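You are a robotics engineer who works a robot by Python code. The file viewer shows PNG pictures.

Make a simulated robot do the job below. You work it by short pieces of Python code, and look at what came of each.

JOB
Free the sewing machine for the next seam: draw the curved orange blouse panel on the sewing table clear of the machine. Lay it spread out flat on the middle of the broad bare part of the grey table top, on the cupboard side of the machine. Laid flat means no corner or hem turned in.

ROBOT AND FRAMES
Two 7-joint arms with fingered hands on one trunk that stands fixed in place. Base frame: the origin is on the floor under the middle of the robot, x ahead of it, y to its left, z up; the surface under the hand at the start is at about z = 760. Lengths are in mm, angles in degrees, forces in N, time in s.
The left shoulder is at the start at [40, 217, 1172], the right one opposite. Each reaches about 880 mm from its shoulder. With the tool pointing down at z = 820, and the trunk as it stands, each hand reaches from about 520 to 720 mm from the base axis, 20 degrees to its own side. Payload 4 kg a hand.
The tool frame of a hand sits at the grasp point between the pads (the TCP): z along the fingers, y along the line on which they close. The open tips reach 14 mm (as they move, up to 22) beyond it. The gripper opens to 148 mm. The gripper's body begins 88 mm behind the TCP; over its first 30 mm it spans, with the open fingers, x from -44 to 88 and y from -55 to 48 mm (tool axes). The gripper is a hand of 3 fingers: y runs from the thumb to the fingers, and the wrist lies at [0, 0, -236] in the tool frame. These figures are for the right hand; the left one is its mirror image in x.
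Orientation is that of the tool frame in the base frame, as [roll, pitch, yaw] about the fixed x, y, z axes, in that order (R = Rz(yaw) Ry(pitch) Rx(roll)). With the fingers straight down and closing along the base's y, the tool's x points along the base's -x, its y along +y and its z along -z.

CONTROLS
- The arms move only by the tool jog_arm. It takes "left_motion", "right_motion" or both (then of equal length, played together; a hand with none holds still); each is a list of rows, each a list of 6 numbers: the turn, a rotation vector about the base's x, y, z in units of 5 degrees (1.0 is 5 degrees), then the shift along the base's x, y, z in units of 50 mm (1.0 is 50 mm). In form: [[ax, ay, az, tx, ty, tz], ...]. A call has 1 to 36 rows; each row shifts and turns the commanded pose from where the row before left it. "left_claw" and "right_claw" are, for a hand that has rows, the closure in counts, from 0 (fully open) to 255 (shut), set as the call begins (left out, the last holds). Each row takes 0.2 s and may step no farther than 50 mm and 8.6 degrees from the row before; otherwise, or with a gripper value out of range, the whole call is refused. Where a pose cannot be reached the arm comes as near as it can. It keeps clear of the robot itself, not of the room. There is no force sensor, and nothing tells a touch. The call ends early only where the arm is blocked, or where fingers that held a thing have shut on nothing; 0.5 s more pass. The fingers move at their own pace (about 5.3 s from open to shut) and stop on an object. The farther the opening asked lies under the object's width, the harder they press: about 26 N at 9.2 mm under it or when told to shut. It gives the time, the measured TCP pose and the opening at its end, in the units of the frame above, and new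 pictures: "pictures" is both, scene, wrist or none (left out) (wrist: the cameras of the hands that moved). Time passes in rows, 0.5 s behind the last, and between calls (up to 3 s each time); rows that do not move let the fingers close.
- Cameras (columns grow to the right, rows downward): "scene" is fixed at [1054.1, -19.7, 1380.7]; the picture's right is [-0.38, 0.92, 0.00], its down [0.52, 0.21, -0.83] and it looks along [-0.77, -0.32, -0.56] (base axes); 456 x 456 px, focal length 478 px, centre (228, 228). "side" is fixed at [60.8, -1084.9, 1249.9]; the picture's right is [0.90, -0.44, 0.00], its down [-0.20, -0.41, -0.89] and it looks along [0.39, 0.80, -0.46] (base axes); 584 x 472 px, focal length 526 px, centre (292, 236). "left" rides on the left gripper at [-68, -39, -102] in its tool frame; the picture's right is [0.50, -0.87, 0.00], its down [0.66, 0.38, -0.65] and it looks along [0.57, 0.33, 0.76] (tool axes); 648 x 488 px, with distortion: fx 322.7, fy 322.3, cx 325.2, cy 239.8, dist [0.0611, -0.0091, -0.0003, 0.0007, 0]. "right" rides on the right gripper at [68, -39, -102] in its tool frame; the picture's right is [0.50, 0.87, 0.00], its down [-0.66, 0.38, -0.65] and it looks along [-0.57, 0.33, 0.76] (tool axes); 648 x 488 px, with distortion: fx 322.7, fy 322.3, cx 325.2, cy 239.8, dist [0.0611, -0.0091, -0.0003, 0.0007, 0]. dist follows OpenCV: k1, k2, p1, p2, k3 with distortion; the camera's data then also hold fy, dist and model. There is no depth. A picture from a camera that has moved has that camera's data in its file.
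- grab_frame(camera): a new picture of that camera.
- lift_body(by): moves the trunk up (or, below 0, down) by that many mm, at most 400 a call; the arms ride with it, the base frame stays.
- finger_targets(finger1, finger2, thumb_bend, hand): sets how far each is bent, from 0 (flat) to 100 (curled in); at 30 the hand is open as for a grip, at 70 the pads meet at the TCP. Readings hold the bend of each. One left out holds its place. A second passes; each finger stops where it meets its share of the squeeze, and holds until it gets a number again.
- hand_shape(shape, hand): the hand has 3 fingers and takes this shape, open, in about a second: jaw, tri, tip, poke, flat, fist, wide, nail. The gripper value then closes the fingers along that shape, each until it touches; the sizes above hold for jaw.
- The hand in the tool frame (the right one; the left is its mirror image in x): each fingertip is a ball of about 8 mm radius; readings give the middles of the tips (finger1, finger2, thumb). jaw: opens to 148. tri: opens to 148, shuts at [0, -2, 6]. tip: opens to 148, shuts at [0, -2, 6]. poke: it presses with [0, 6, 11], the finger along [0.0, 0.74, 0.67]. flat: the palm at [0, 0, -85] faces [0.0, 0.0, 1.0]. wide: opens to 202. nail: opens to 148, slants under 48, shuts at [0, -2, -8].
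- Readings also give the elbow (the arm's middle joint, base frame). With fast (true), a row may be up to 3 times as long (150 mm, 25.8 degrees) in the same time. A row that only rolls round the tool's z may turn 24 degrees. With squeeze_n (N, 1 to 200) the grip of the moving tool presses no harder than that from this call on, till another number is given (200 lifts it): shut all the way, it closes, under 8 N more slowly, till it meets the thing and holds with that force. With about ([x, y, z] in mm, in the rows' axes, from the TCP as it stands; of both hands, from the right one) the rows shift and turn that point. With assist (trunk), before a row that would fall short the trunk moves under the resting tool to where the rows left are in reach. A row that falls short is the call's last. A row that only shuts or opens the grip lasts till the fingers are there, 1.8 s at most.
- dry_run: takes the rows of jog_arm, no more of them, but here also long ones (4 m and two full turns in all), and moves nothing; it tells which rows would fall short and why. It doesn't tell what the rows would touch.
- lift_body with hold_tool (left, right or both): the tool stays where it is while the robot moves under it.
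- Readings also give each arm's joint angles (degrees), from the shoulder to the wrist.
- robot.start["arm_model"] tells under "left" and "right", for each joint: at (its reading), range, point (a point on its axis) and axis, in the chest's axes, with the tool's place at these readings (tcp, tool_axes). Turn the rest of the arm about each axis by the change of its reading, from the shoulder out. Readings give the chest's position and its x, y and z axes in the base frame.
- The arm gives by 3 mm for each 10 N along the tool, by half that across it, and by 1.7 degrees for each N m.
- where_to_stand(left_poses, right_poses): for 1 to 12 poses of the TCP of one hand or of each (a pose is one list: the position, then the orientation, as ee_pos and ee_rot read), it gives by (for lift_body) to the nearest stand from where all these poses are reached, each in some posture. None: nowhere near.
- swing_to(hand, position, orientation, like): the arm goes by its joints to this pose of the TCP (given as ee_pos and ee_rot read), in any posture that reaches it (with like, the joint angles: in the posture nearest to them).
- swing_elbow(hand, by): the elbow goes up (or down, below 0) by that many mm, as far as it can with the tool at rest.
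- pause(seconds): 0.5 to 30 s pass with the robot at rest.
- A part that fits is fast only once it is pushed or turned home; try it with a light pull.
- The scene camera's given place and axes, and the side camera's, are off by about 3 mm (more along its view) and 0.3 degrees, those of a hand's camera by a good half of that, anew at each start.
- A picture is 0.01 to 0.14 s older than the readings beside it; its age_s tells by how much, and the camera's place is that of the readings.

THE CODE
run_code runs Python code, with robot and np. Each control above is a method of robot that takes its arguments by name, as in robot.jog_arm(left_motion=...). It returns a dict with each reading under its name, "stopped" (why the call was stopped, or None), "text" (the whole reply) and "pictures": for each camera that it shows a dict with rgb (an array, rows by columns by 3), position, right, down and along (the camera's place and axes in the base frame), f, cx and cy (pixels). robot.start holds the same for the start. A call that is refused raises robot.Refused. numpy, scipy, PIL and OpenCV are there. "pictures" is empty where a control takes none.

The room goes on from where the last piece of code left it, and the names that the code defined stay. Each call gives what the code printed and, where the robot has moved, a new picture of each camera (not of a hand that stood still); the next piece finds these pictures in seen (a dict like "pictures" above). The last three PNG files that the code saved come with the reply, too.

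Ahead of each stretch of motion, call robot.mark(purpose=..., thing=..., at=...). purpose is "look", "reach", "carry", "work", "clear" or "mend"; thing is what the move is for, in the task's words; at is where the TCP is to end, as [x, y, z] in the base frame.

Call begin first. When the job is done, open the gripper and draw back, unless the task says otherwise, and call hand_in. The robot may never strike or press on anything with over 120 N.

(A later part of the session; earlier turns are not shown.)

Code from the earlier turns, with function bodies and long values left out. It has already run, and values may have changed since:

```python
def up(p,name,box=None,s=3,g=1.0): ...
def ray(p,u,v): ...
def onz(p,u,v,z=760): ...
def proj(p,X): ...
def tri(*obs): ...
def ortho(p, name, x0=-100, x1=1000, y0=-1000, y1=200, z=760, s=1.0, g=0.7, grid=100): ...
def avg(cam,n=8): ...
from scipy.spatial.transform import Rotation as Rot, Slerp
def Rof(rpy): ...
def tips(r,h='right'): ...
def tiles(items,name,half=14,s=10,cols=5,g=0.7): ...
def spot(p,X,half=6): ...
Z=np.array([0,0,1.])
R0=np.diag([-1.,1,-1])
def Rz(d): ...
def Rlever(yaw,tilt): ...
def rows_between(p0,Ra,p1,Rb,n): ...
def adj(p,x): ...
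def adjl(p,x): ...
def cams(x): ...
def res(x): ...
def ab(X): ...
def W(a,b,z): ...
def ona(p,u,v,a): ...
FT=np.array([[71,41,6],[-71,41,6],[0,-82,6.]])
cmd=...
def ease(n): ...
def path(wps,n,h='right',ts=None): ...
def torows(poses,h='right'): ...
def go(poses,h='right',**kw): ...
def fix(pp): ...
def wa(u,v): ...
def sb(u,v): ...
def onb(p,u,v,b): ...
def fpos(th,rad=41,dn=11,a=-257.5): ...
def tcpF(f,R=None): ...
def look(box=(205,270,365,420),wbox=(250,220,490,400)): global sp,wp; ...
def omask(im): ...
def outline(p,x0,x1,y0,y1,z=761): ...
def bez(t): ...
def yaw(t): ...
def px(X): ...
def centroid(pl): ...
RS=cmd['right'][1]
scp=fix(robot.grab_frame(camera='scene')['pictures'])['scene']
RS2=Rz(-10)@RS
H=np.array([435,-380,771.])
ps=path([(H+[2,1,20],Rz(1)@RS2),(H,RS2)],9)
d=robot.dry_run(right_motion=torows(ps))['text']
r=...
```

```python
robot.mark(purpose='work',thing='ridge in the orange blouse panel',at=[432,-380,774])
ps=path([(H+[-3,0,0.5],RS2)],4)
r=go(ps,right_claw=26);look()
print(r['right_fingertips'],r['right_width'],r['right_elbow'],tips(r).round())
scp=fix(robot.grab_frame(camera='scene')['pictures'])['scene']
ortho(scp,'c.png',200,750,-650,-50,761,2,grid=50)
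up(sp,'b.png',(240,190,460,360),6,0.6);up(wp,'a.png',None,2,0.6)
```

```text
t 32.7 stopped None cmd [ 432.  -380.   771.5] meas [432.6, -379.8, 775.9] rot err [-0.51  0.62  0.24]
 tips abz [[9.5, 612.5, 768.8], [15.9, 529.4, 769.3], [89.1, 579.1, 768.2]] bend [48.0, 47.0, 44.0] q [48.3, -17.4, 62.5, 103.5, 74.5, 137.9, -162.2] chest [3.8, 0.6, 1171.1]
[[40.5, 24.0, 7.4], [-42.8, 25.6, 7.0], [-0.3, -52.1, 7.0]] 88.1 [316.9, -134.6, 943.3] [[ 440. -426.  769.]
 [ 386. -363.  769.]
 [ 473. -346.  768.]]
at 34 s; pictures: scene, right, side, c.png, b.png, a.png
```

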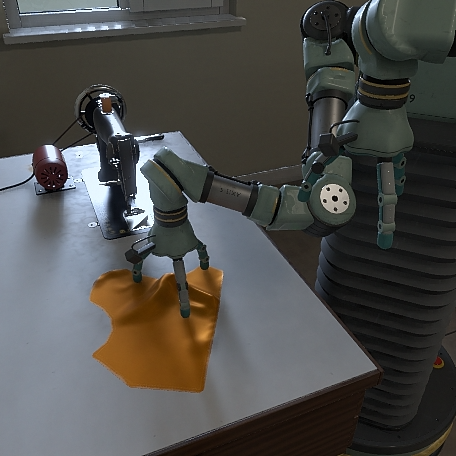

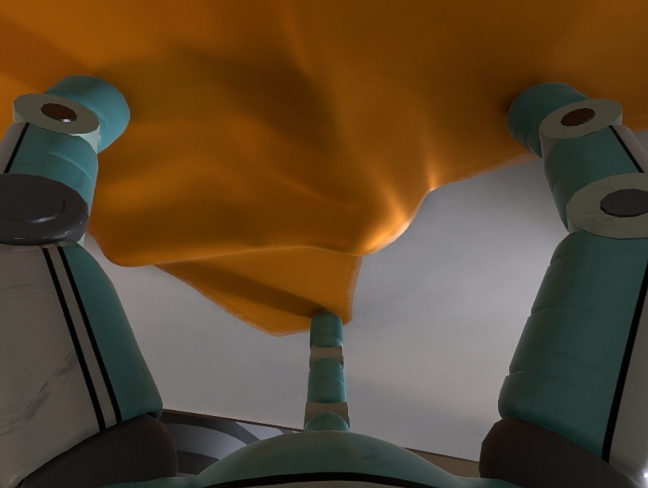

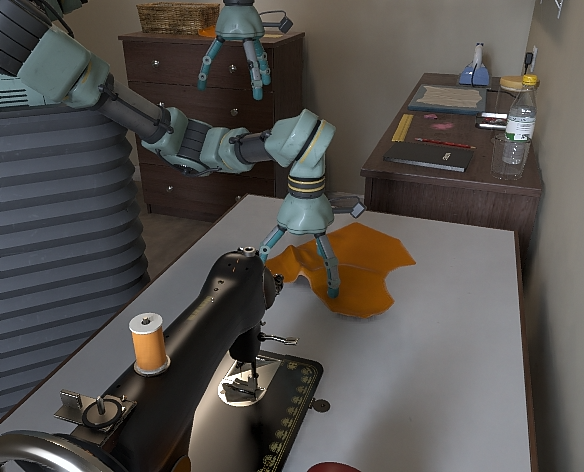

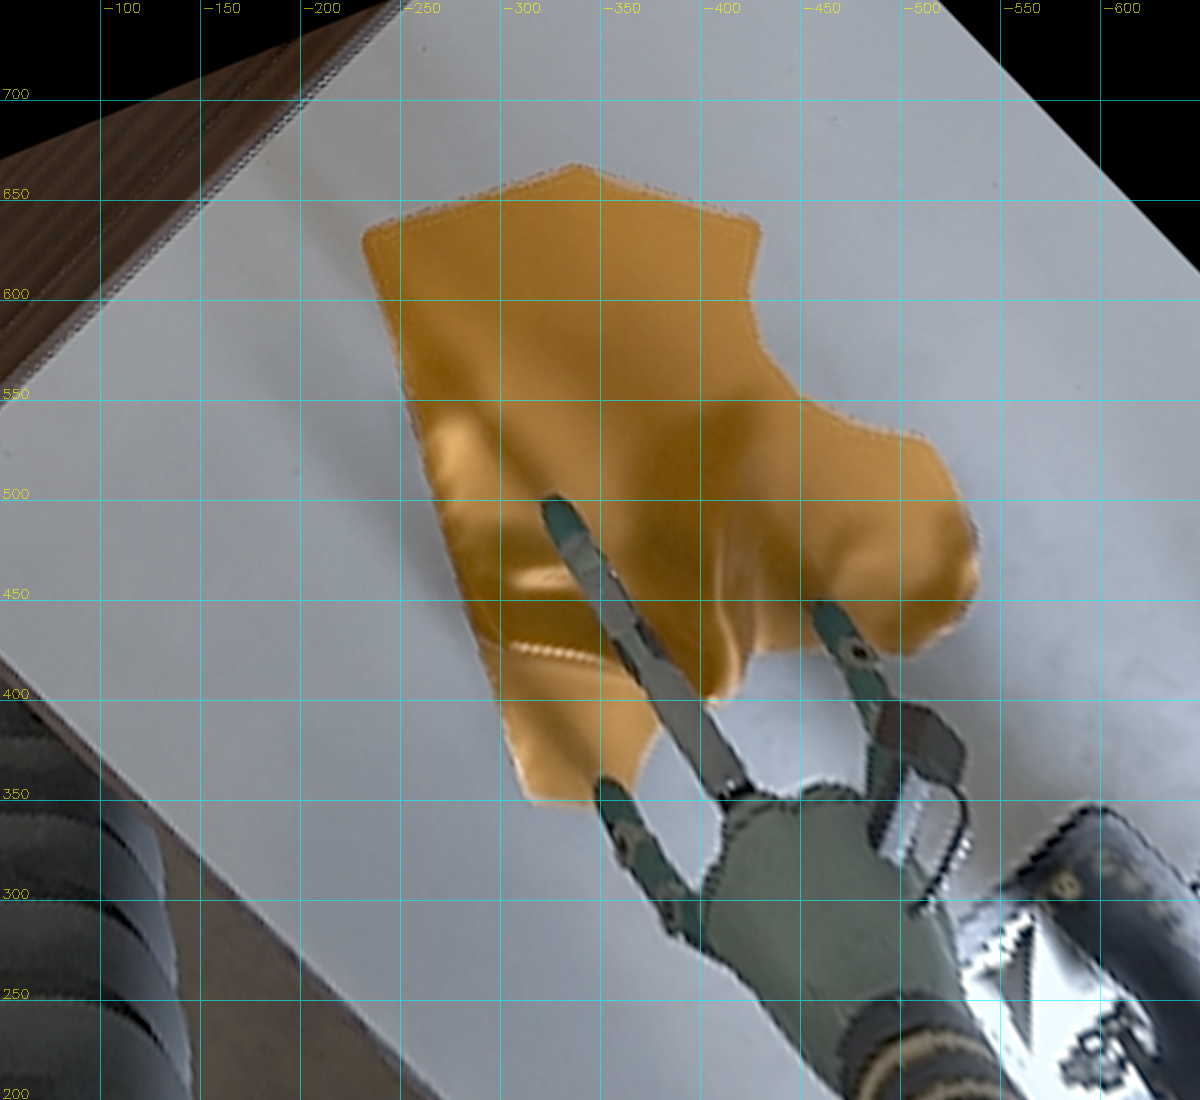

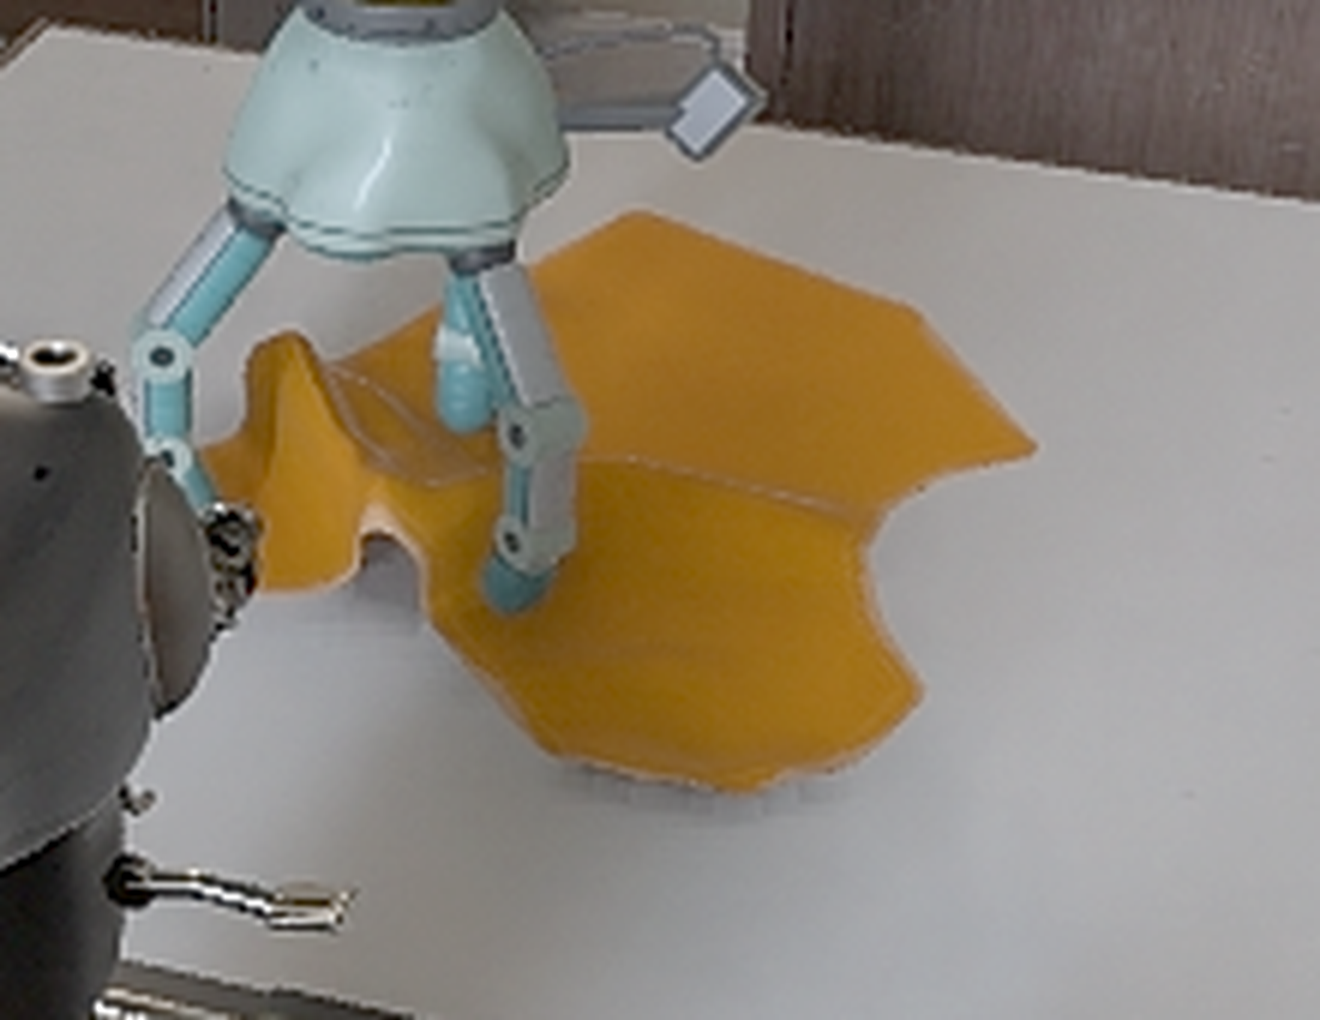

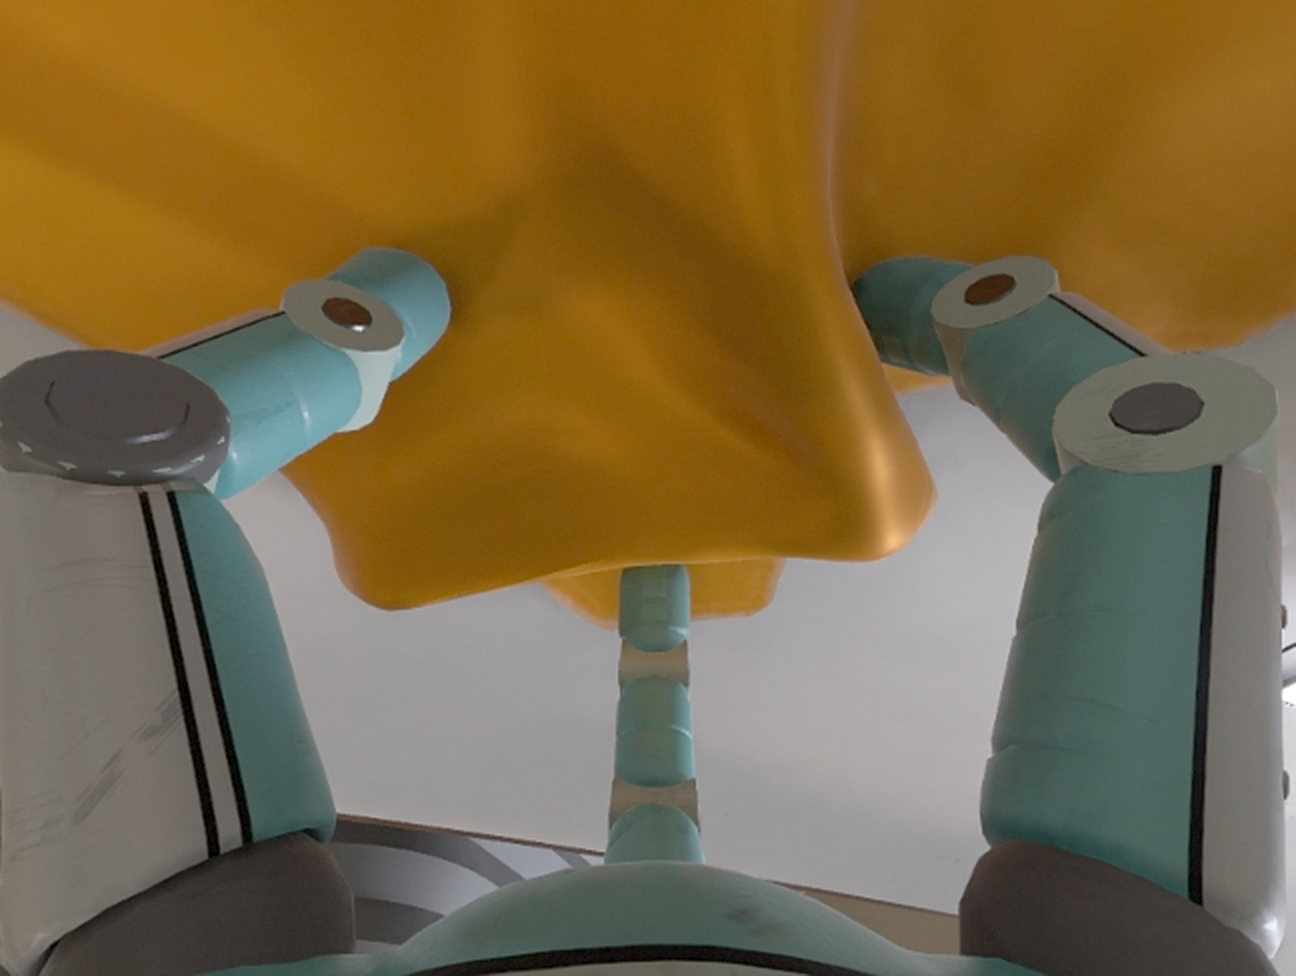

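```python
print(r['text'])
def look3():
    global scp
    look()
    scp=fix(robot.grab_frame(camera='scene')['pictures'])['scene']
    ortho(scp,'c.png',200,750,-650,-50,761,2,grid=50)
    up(sp,'b.png',(240,190,460,360),6,0.6);up(wp,'a.png',None,2,0.6)
look3()
print(robot.dry_run(right_motion=[[0,0,0,0,0,0]])['text'])
print(wp['position'],wp['along'])
```

```text
time: 32.7
left_ee_pos: [448.0, -62.2, 1034.8]
left_ee_rot: [180.0, -0.2, -180.0]
left_width: 147.7
left_shape: jaw
left_bend: [30.0, 30.0, 30.0]
left_fingertips: [[-70.6, 40.8, 6.2], [70.8, 40.9, 6.0], [0.0, -82.3, 6.3]]
left_joint angles: [105.0, 4.2, -91.3, 90.1, -110.3, 109.3, -39.5]
left_elbow: [394.4, 211.0, 1266.5]
right_ee_pos: [432.6, -379.8, 775.9]
right_ee_rot: [179.2, 0.0, -50.5]
right_width: 88.1
right_shape: jaw
right_bend: [48.0, 47.0, 44.0]
right_fingertips: [[40.5, 24.0, 7.4], [-42.8, 25.6, 7.0], [-0.3, -52.1, 7.0]]
right_joint angles: [48.3, -17.4, 62.5, 103.5, 74.5, 137.9, -162.2]
right_elbow: [316.9, -134.6, 943.3]
right joints allow a turn about the tool's z of: [340.0, -10.0]
trunk travel left (down, up): [-342.0, 163.0]
chest position: [3.8, 0.6, 1171.1]
chest axes: [[1.0, 0.0, -0.0038], [0.0, 1.0, -0.0001], [0.0038, 0.0001, 1.0]]
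every row is in reach
right fingertips at the last pose, as now bent (base frame): [[444.0, -453.0, 766.0], [363.0, -355.0, 766.0], [489.0, -333.0, 766.0]]
[ 505.8733849  -404.17115835  876.09184512] [-0.61165832  0.22914649 -0.7571794 ]
at 34 s; pictures: scene, right, side, c.png, b.png, a.png
```

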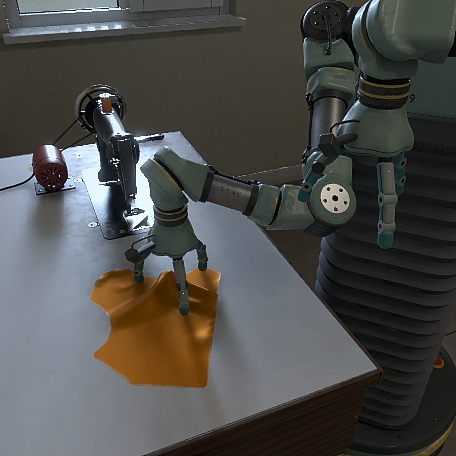

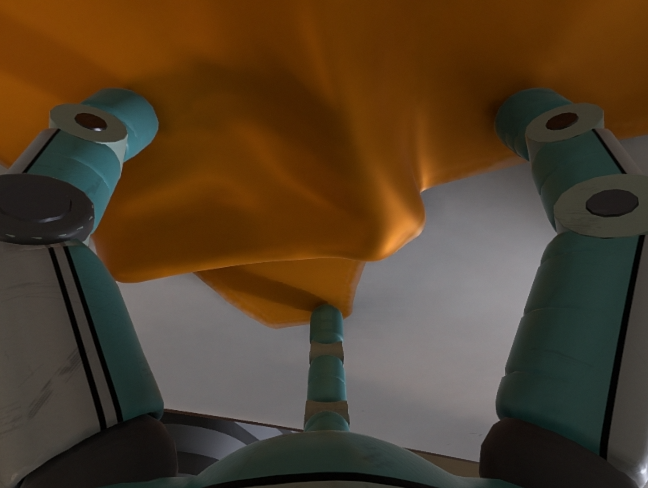

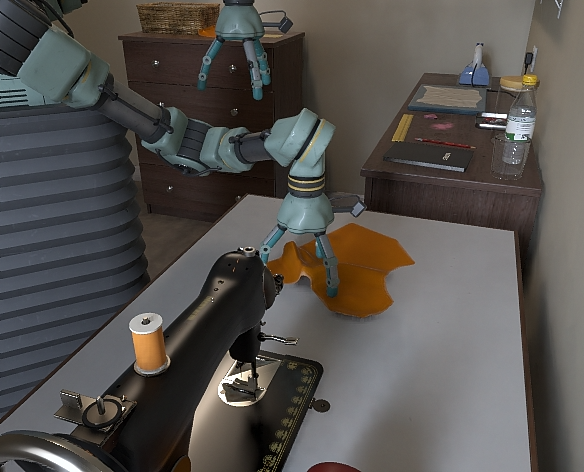

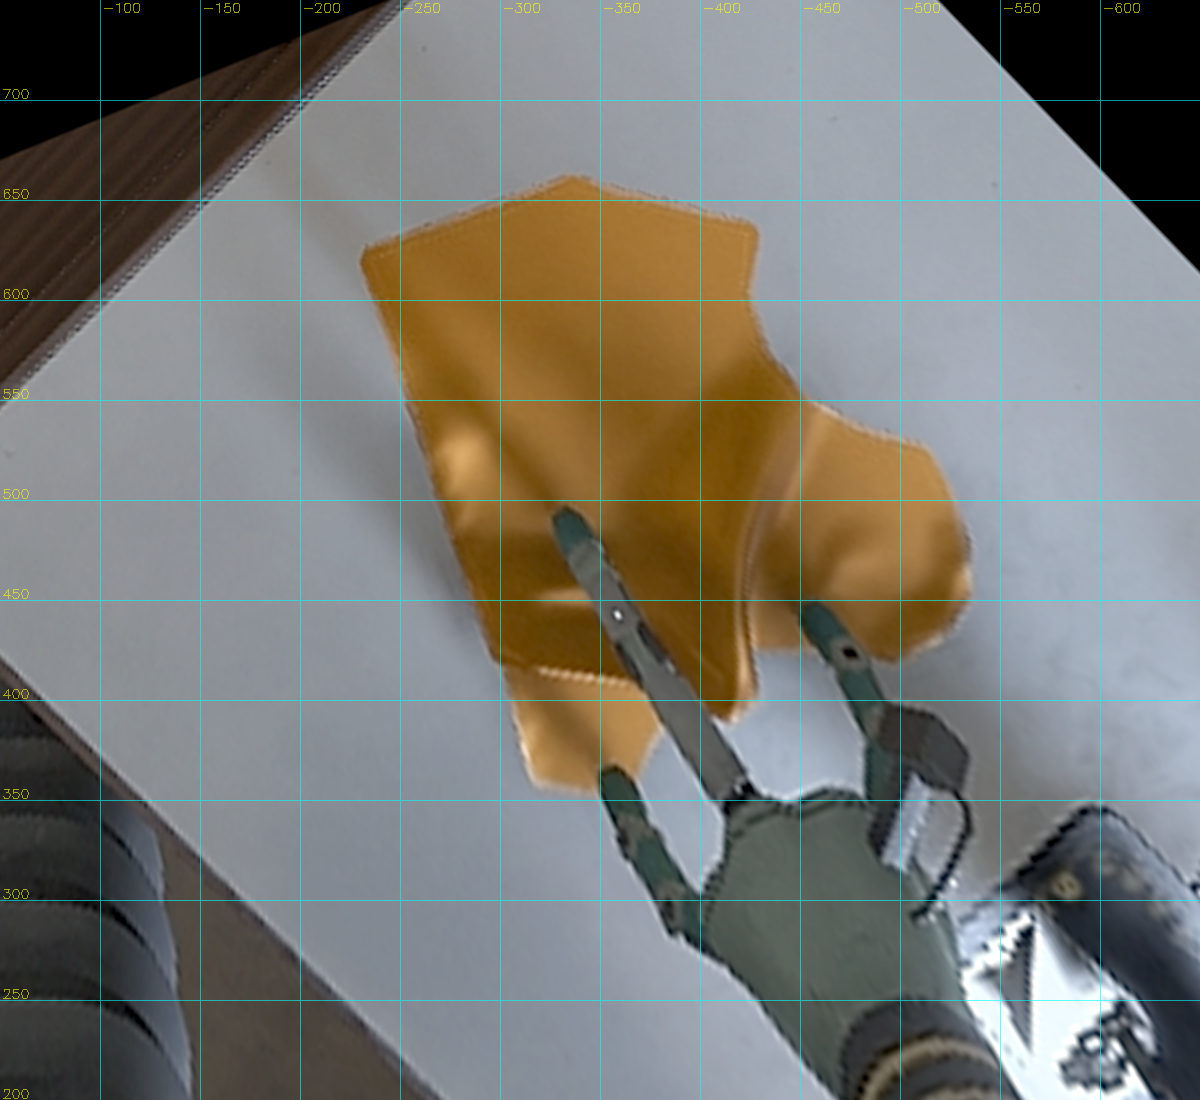

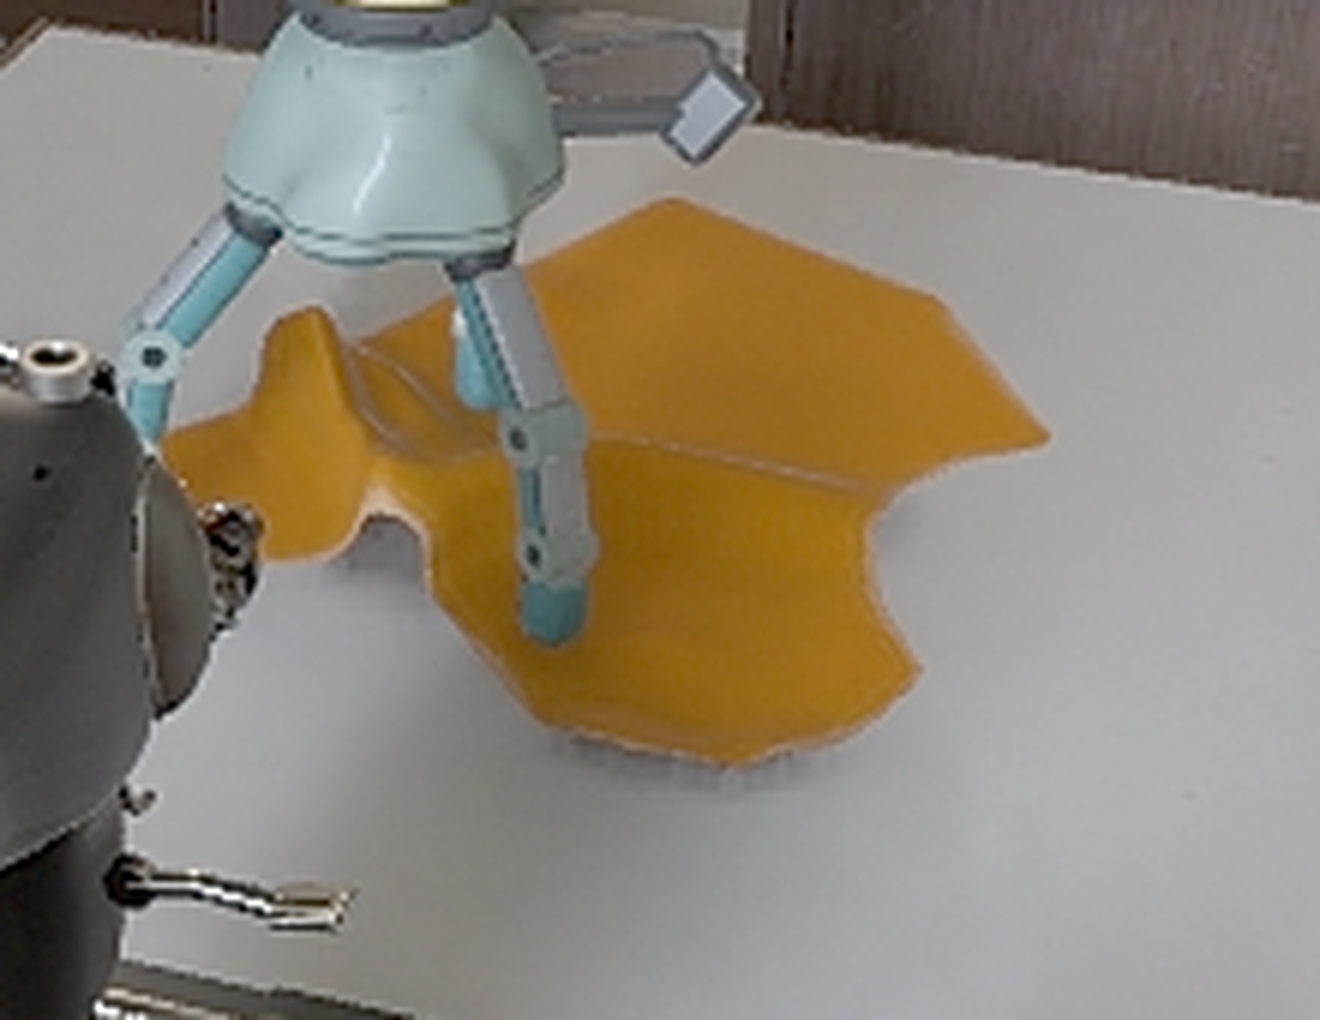

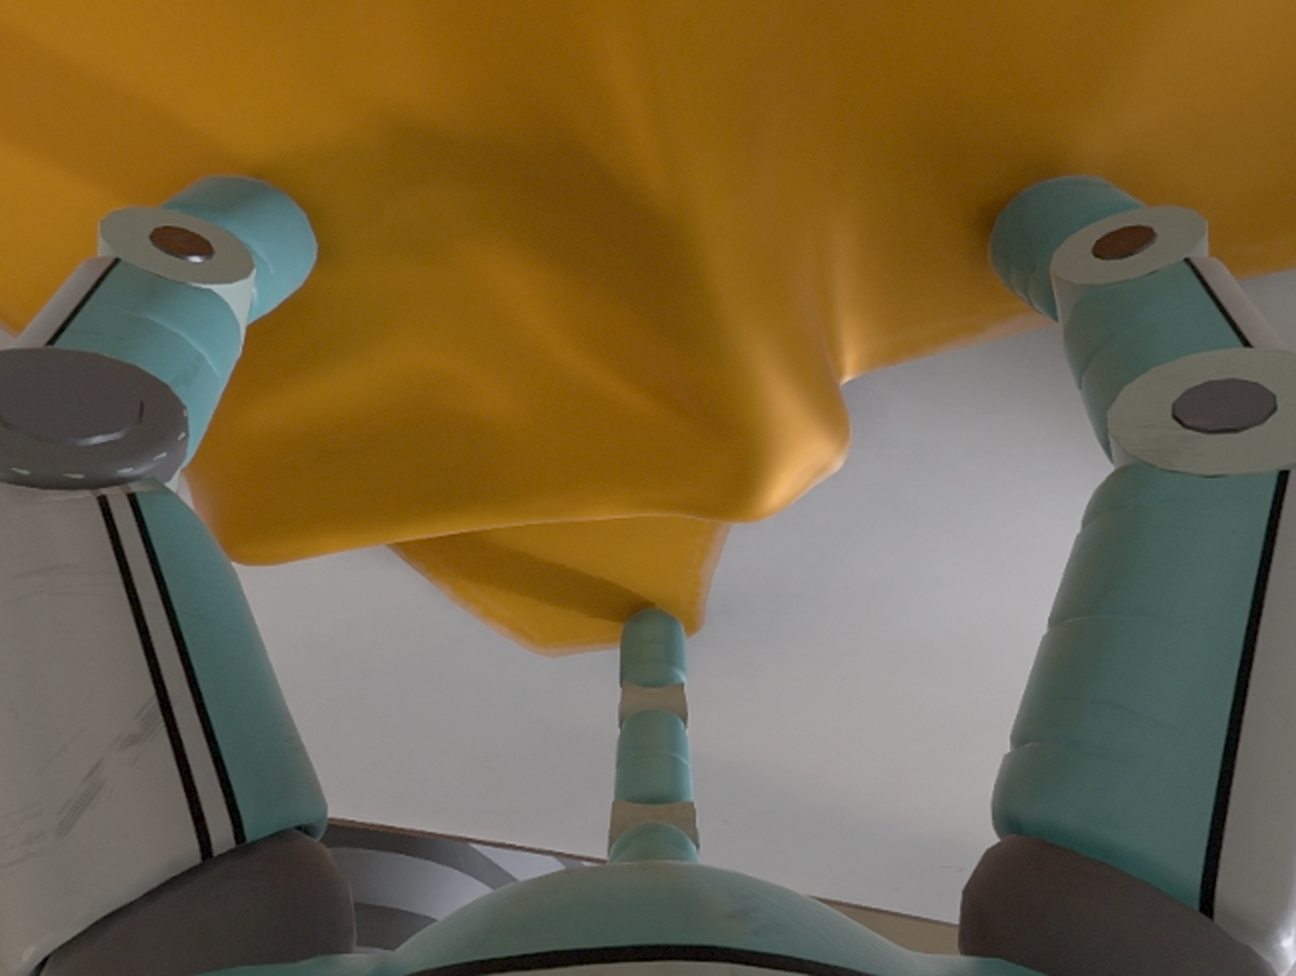

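```python
def lean(R,dirdeg,ang):
    u=np.array([np.cos(np.radians(dirdeg)),np.sin(np.radians(dirdeg)),0])
    return Rot.from_rotvec(np.cross(Z,u)*np.radians(ang)).as_matrix()@R
RD=lean(Rz(75)@R0,105,12)
pc=cmd['right'][0]
f=np.array([374,-343,797.])
ps=path([(pc+[0,0,38],RS2),((pc+f-RD@FT[1])/2*[1,1,0]+[0,0,828],Slerp([0,1],Rot.from_matrix([RS2,RD]))(0.55).as_matrix()),(f-RD@FT[1],RD)],15)
for q,Q in ps: print((q+FT@Q.T).round().tolist())
rows=np.array(torows(ps));mx=np.linalg.norm(rows[:,:3],axis=1).max()*5;print(mx)
d=robot.dry_run(right_motion=torows(ps+[(ps[-1][0]+[-30,-18,-31],RD)]))['text'];print(d)
if 'every row' in d and mx<8.6:
    robot.mark(purpose='mend',thing='narrow end of the orange blouse panel',at=[float(v) for v in ps[-1][0]-29*Z])
    r=go(ps[:3]);r=go(ps[3:],right_claw=0);print([l for l in r['text'].split('\n') if 'reach' in l or 'allow' in l])
    print(r['right_width'],r['right_elbow'],tips(r).round(1));look3()
```

```text
[[445.0, -461.0, 775.0], [355.0, -351.0, 775.0], [495.0, -328.0, 775.0]]
[[445.0, -461.0, 787.0], [355.0, -351.0, 787.0], [495.0, -328.0, 787.0]]
[[445.0, -461.0, 799.0], [355.0, -351.0, 799.0], [495.0, -328.0, 799.0]]
[[442.0, -462.0, 806.0], [356.0, -348.0, 805.0], [497.0, -331.0, 806.0]]
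[[433.0, -464.0, 813.0], [358.0, -344.0, 809.0], [500.0, -339.0, 811.0]]
[[422.0, -467.0, 819.0], [359.0, -341.0, 812.0], [500.0, -349.0, 816.0]]
[[410.0, -471.0, 824.0], [359.0, -339.0, 813.0], [499.0, -361.0, 820.0]]
[[397.0, -475.0, 827.0], [360.0, -338.0, 814.0], [497.0, -374.0, 823.0]]
[[384.0, -477.0, 829.0], [362.0, -337.0, 813.0], [494.0, -387.0, 825.0]]
[[373.0, -478.0, 829.0], [364.0, -337.0, 811.0], [491.0, -399.0, 826.0]]
[[363.0, -478.0, 829.0], [367.0, -338.0, 808.0], [488.0, -410.0, 826.0]]
[[354.0, -478.0, 828.0], [369.0, -339.0, 805.0], [484.0, -420.0, 826.0]]
[[347.0, -478.0, 826.0], [371.0, -340.0, 802.0], [480.0, -429.0, 825.0]]
[[341.0, -478.0, 824.0], [373.0, -342.0, 799.0], [476.0, -436.0, 824.0]]
[[337.0, -478.0, 823.0], [374.0, -343.0, 797.0], [474.0, -441.0, 823.0]]
5.9123254210175755
every row is in reach
right fingertips at the last pose, as now bent (base frame): [[312.0, -490.0, 791.0], [345.0, -370.0, 768.0], [436.0, -457.0, 791.0]]
t 35.4 stopped None cmd [ 432.  -380.   804.9] meas [431.8, -379.4, 805.5] rot err [-0.11  0.3   0.24]
 tips abz [[-6.0, 633.5, 799.7], [5.7, 505.9, 799.7], [110.7, 580.7, 799.2]] bend [34.0, 34.0, 35.0] q [53.7, -18.5, 65.4, 106.1, 68.4, 138.6, -167.4] chest [6.1, -0.8, 1170.0]
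t 38.4 stopped None cmd [ 394.4 -419.3  819.9] meas [394.2, -418.2, 820.1] rot err [-0.03 -0.02  0.16]
 tips abz [[-99.1, 574.9, 822.3], [22.8, 505.8, 797.3], [24.0, 645.0, 822.6]] bend [30.0, 30.0, 30.0] q [40.3, -14.4, 51.5, 118.4, 69.6, 148.6, -119.4] chest [5.8, -0.9, 1170.2]
["right joints allow a turn about the tool's z of: [300.0, -50.0]"]
147.3 [285.6, -149.3, 908.2] [[ 336.4 -476.6  822.3]
 [ 373.8 -341.5  797.3]
 [ 473.1 -439.1  822.6]]
at 38 s; pictures: scene, right, side, c.png, b.png, a.png
```

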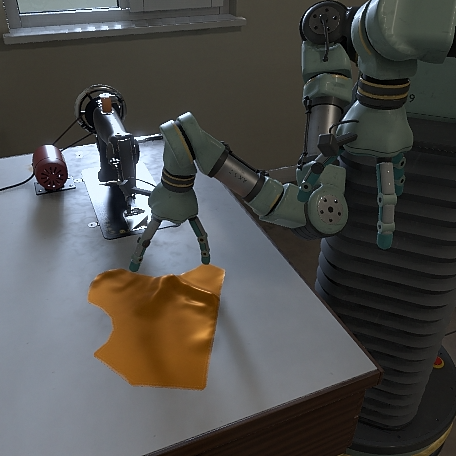

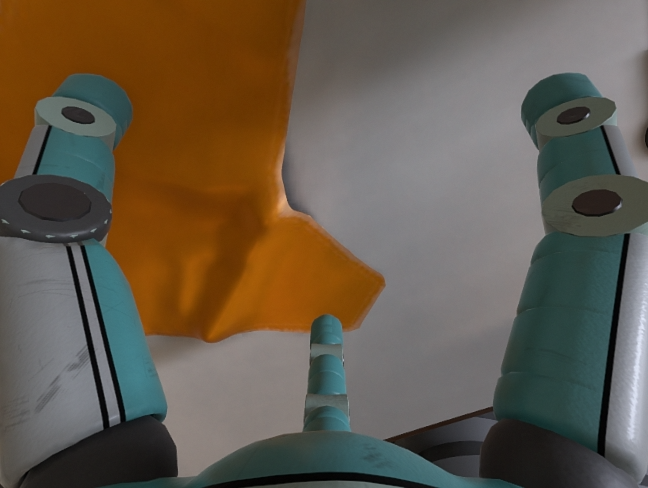

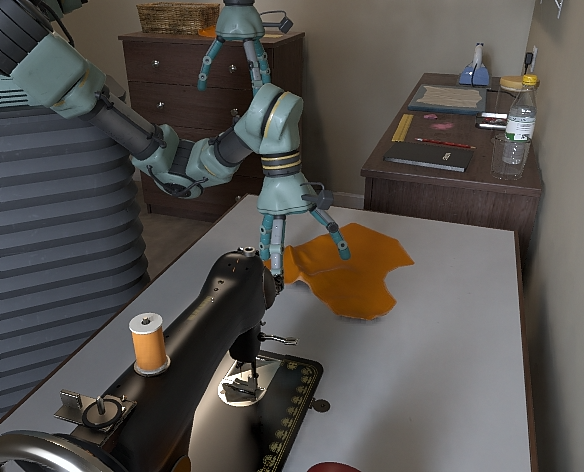

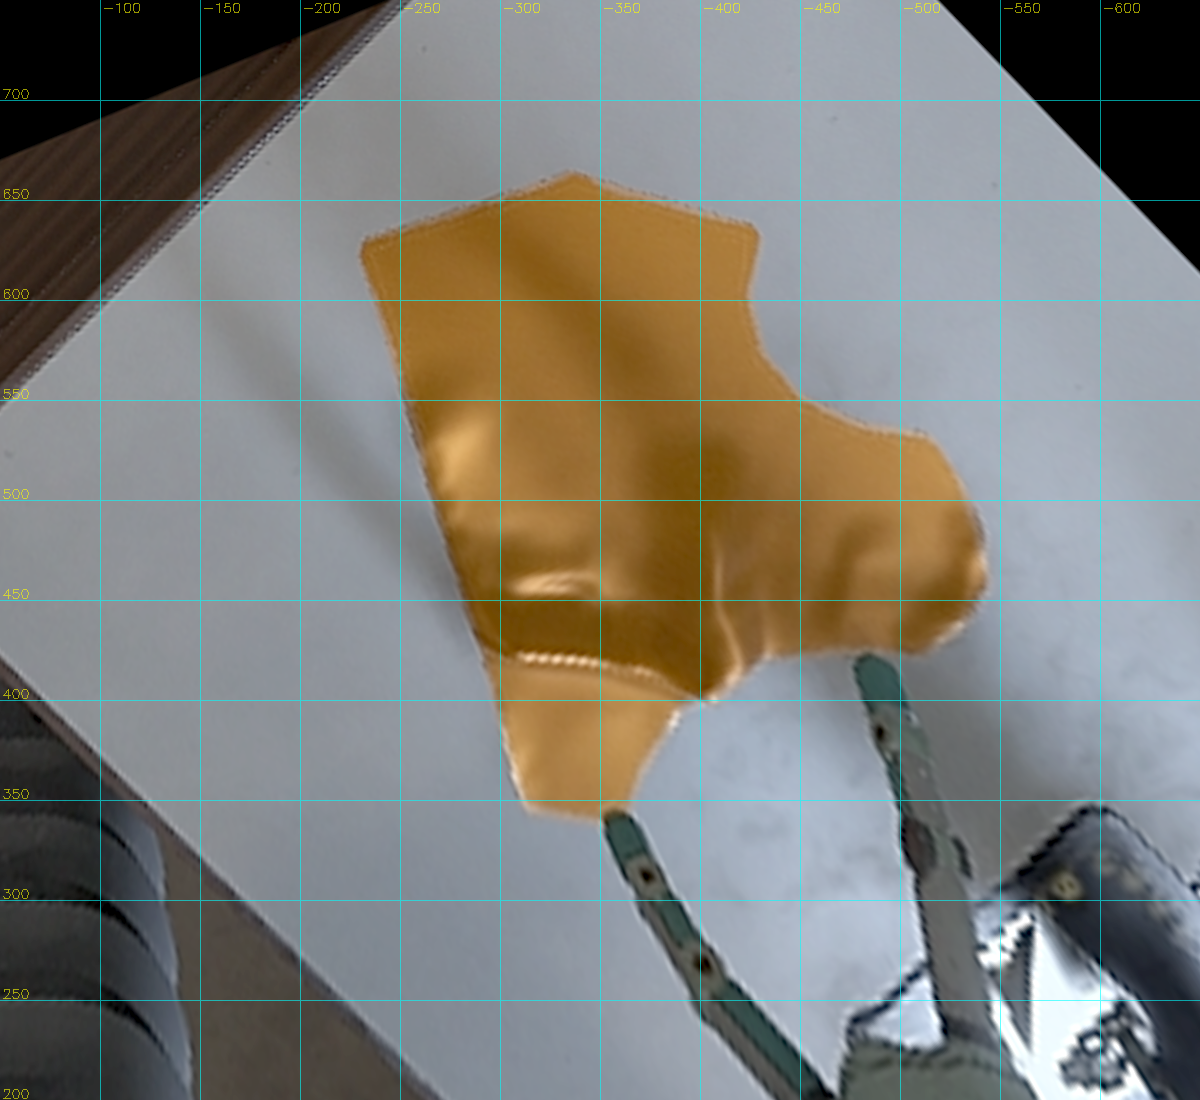

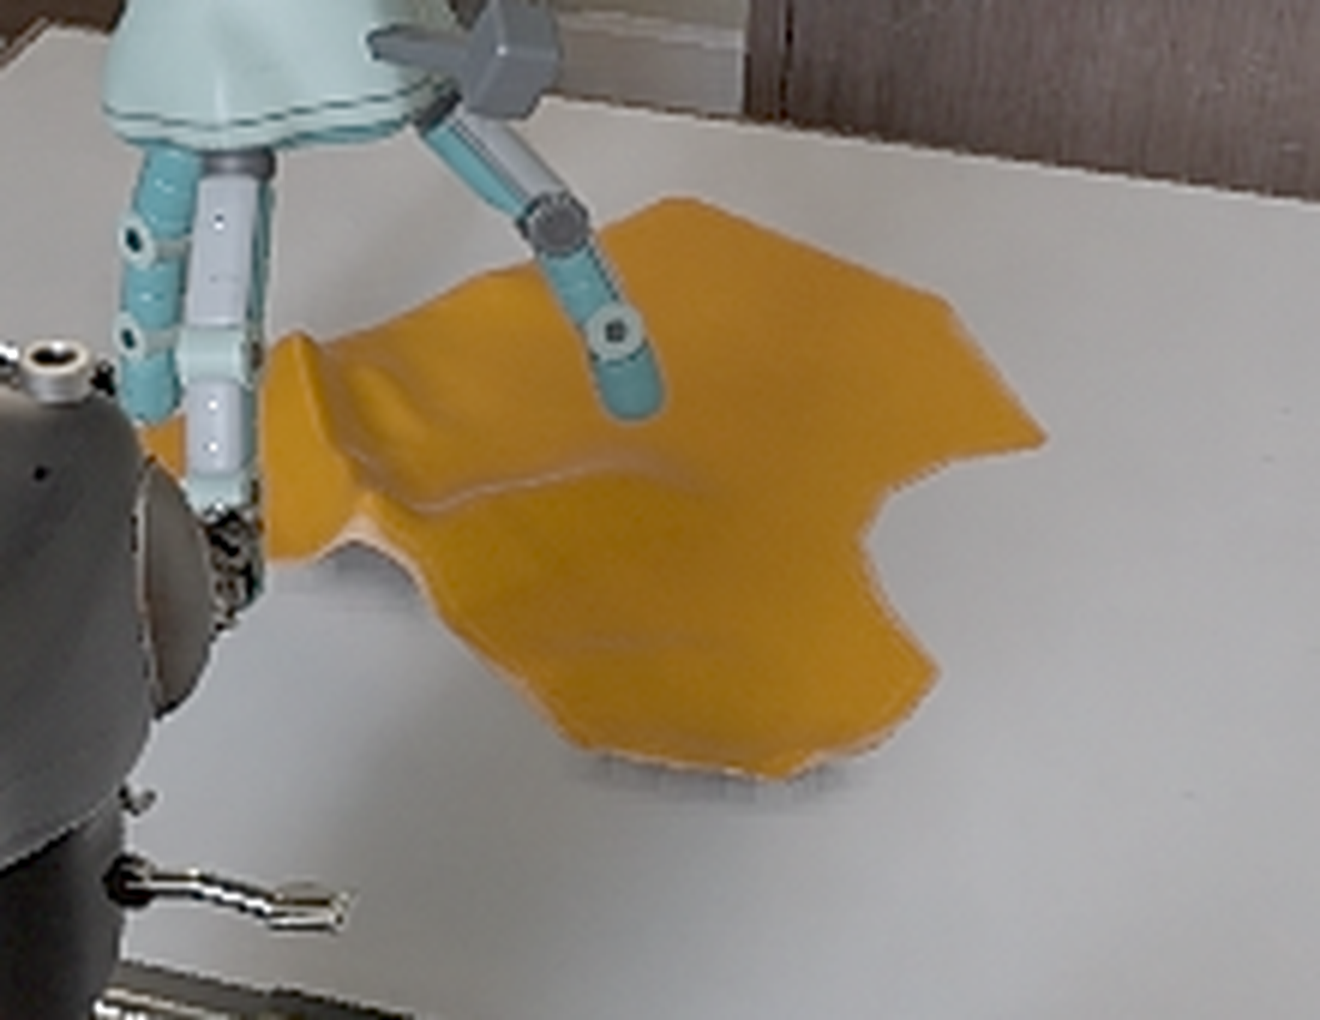

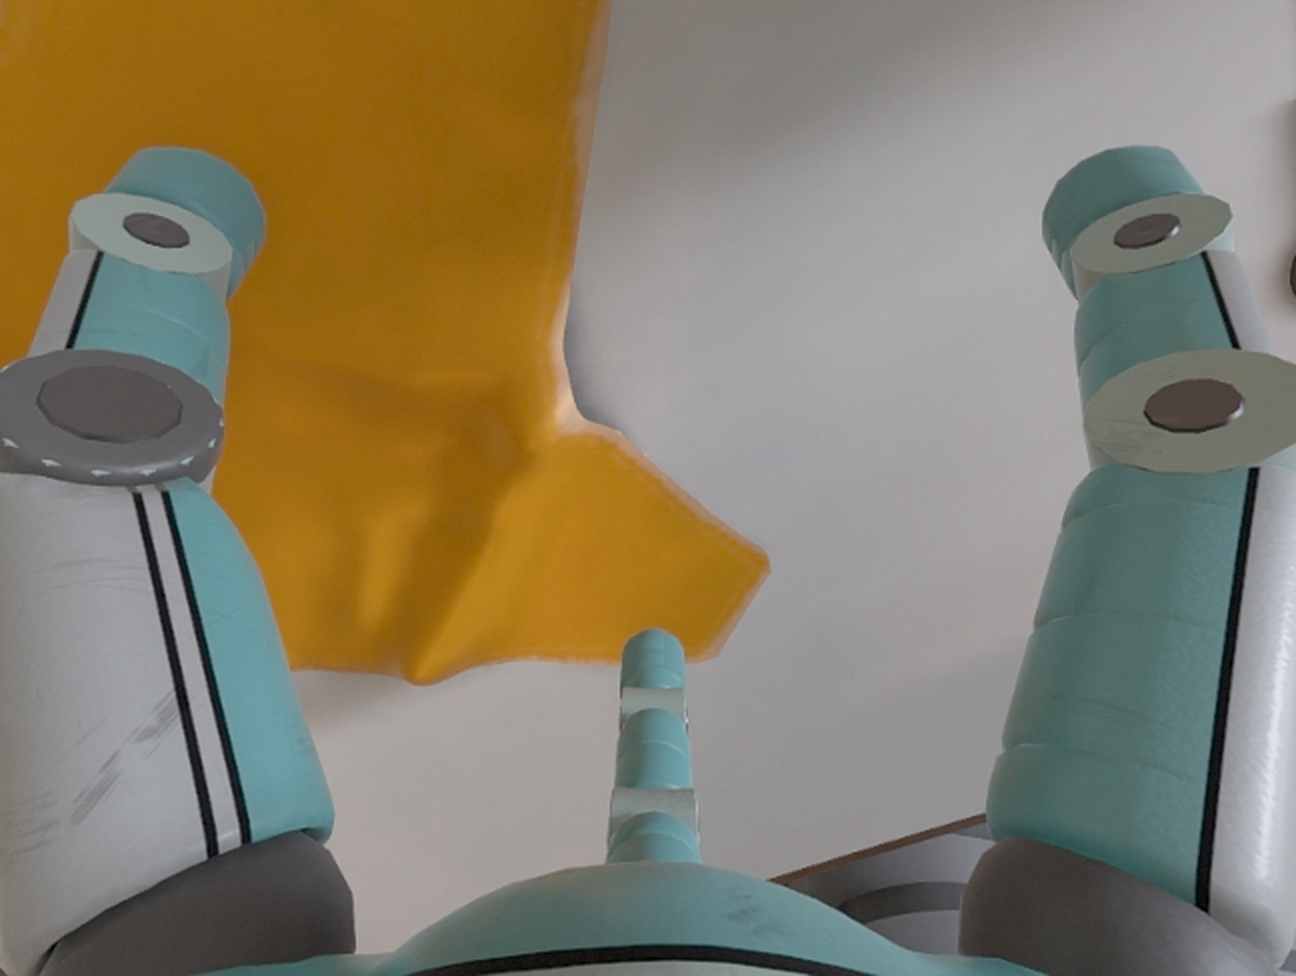

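```python
print('ridge peak',tri((wp,418/2,683/2),(sp,240+297/6,190+333/6),(scp,*proj(scp,np.array([428,-290,761.])))),'neck',tri((wp,578/2,418/2),(sp,240+360/6,190+537/6),(scp,*proj(scp,np.array([399,-402,761.])))))
print('strap corner',tri((wp,768/2,560/2),(scp,*proj(scp,np.array([340,-361,761.])))),tri((wp,718/2,655/2),(scp,*proj(scp,np.array([343,-313,761.])))))
ar,cn,pl=outline(scp,200,750,-650,-50);print(ar,cn,ab(cn),pl.tolist())
```

```text
ridge peak (array([ 443.9, -285.8,  773.9]), [1.0, 3.0, 2.8]) neck (array([ 410.9, -397.1,  770. ]), [0.4, 2.4, 2.0])
strap corner (array([ 340.4, -360.2,  762.2]), [0.8, 0.8]) (array([ 341.9, -313.4,  760. ]), [0.0, 0.0])
58363.5 [ 511.90496058 -372.08040413  761.        ] [ 98.9 625.1 761. ] [[664, -332], [632, -235], [627, -230], [618, -230], [351, -311], [344, -319], [340, -352], [344, -363], [366, -371], [398, -392], [403, -411], [422, -433], [423, -513], [440, -533], [465, -543], [495, -537], [531, -515], [547, -460], [572, -433], [599, -425], [637, -427]]
at 38 s; pictures: none, as the robot has not moved
```

```python
f=np.array([436,-314,766.3])
T=f-RD@FT[1]
ps=path([(T+[-6,-3,27],RD),(T,RD)],10)+[(T,RD)]
d=robot.dry_run(right_motion=torows(ps))['text'];print(d)
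if 'every row' in d:
    robot.mark(purpose='work',thing='crease in the orange blouse panel',at=[float(v) for v in T])
    r=go(ps);print([l for l in r['text'].split('\n') if 'reach' in l or 'allow' in l])
    print(r['right_width'],r['right_elbow'],tips(r).round(1));look3()
```

```text
every row is in reach
right fingertips at the last pose, as now bent (base frame): [[398.0, -449.0, 792.0], [436.0, -314.0, 767.0], [535.0, -412.0, 792.0]]
t 40.8 stopped None cmd [ 456.4 -390.3  789.2] meas [455.5, -389.9, 790.6] rot err [0.24 0.21 0.1 ]
 tips abz [[-35.8, 598.2, 792.8], [86.2, 529.0, 768.3], [87.3, 668.4, 792.7]] bend [30.0, 30.0, 30.0] q [36.3, -12.0, 40.1, 105.0, 80.1, 145.2, -97.0] chest [3.7, -0.2, 1171.5]
["right joints allow a turn about the tool's z of: [270.0, -70.0]"]
147.3 [272.1, -159.2, 894.0] [[ 397.7 -448.3  792.8]
 [ 435.1 -313.1  768.3]
 [ 534.3 -410.9  792.7]]
at 41 s; pictures: scene, right, side, c.png, b.png, a.png
```

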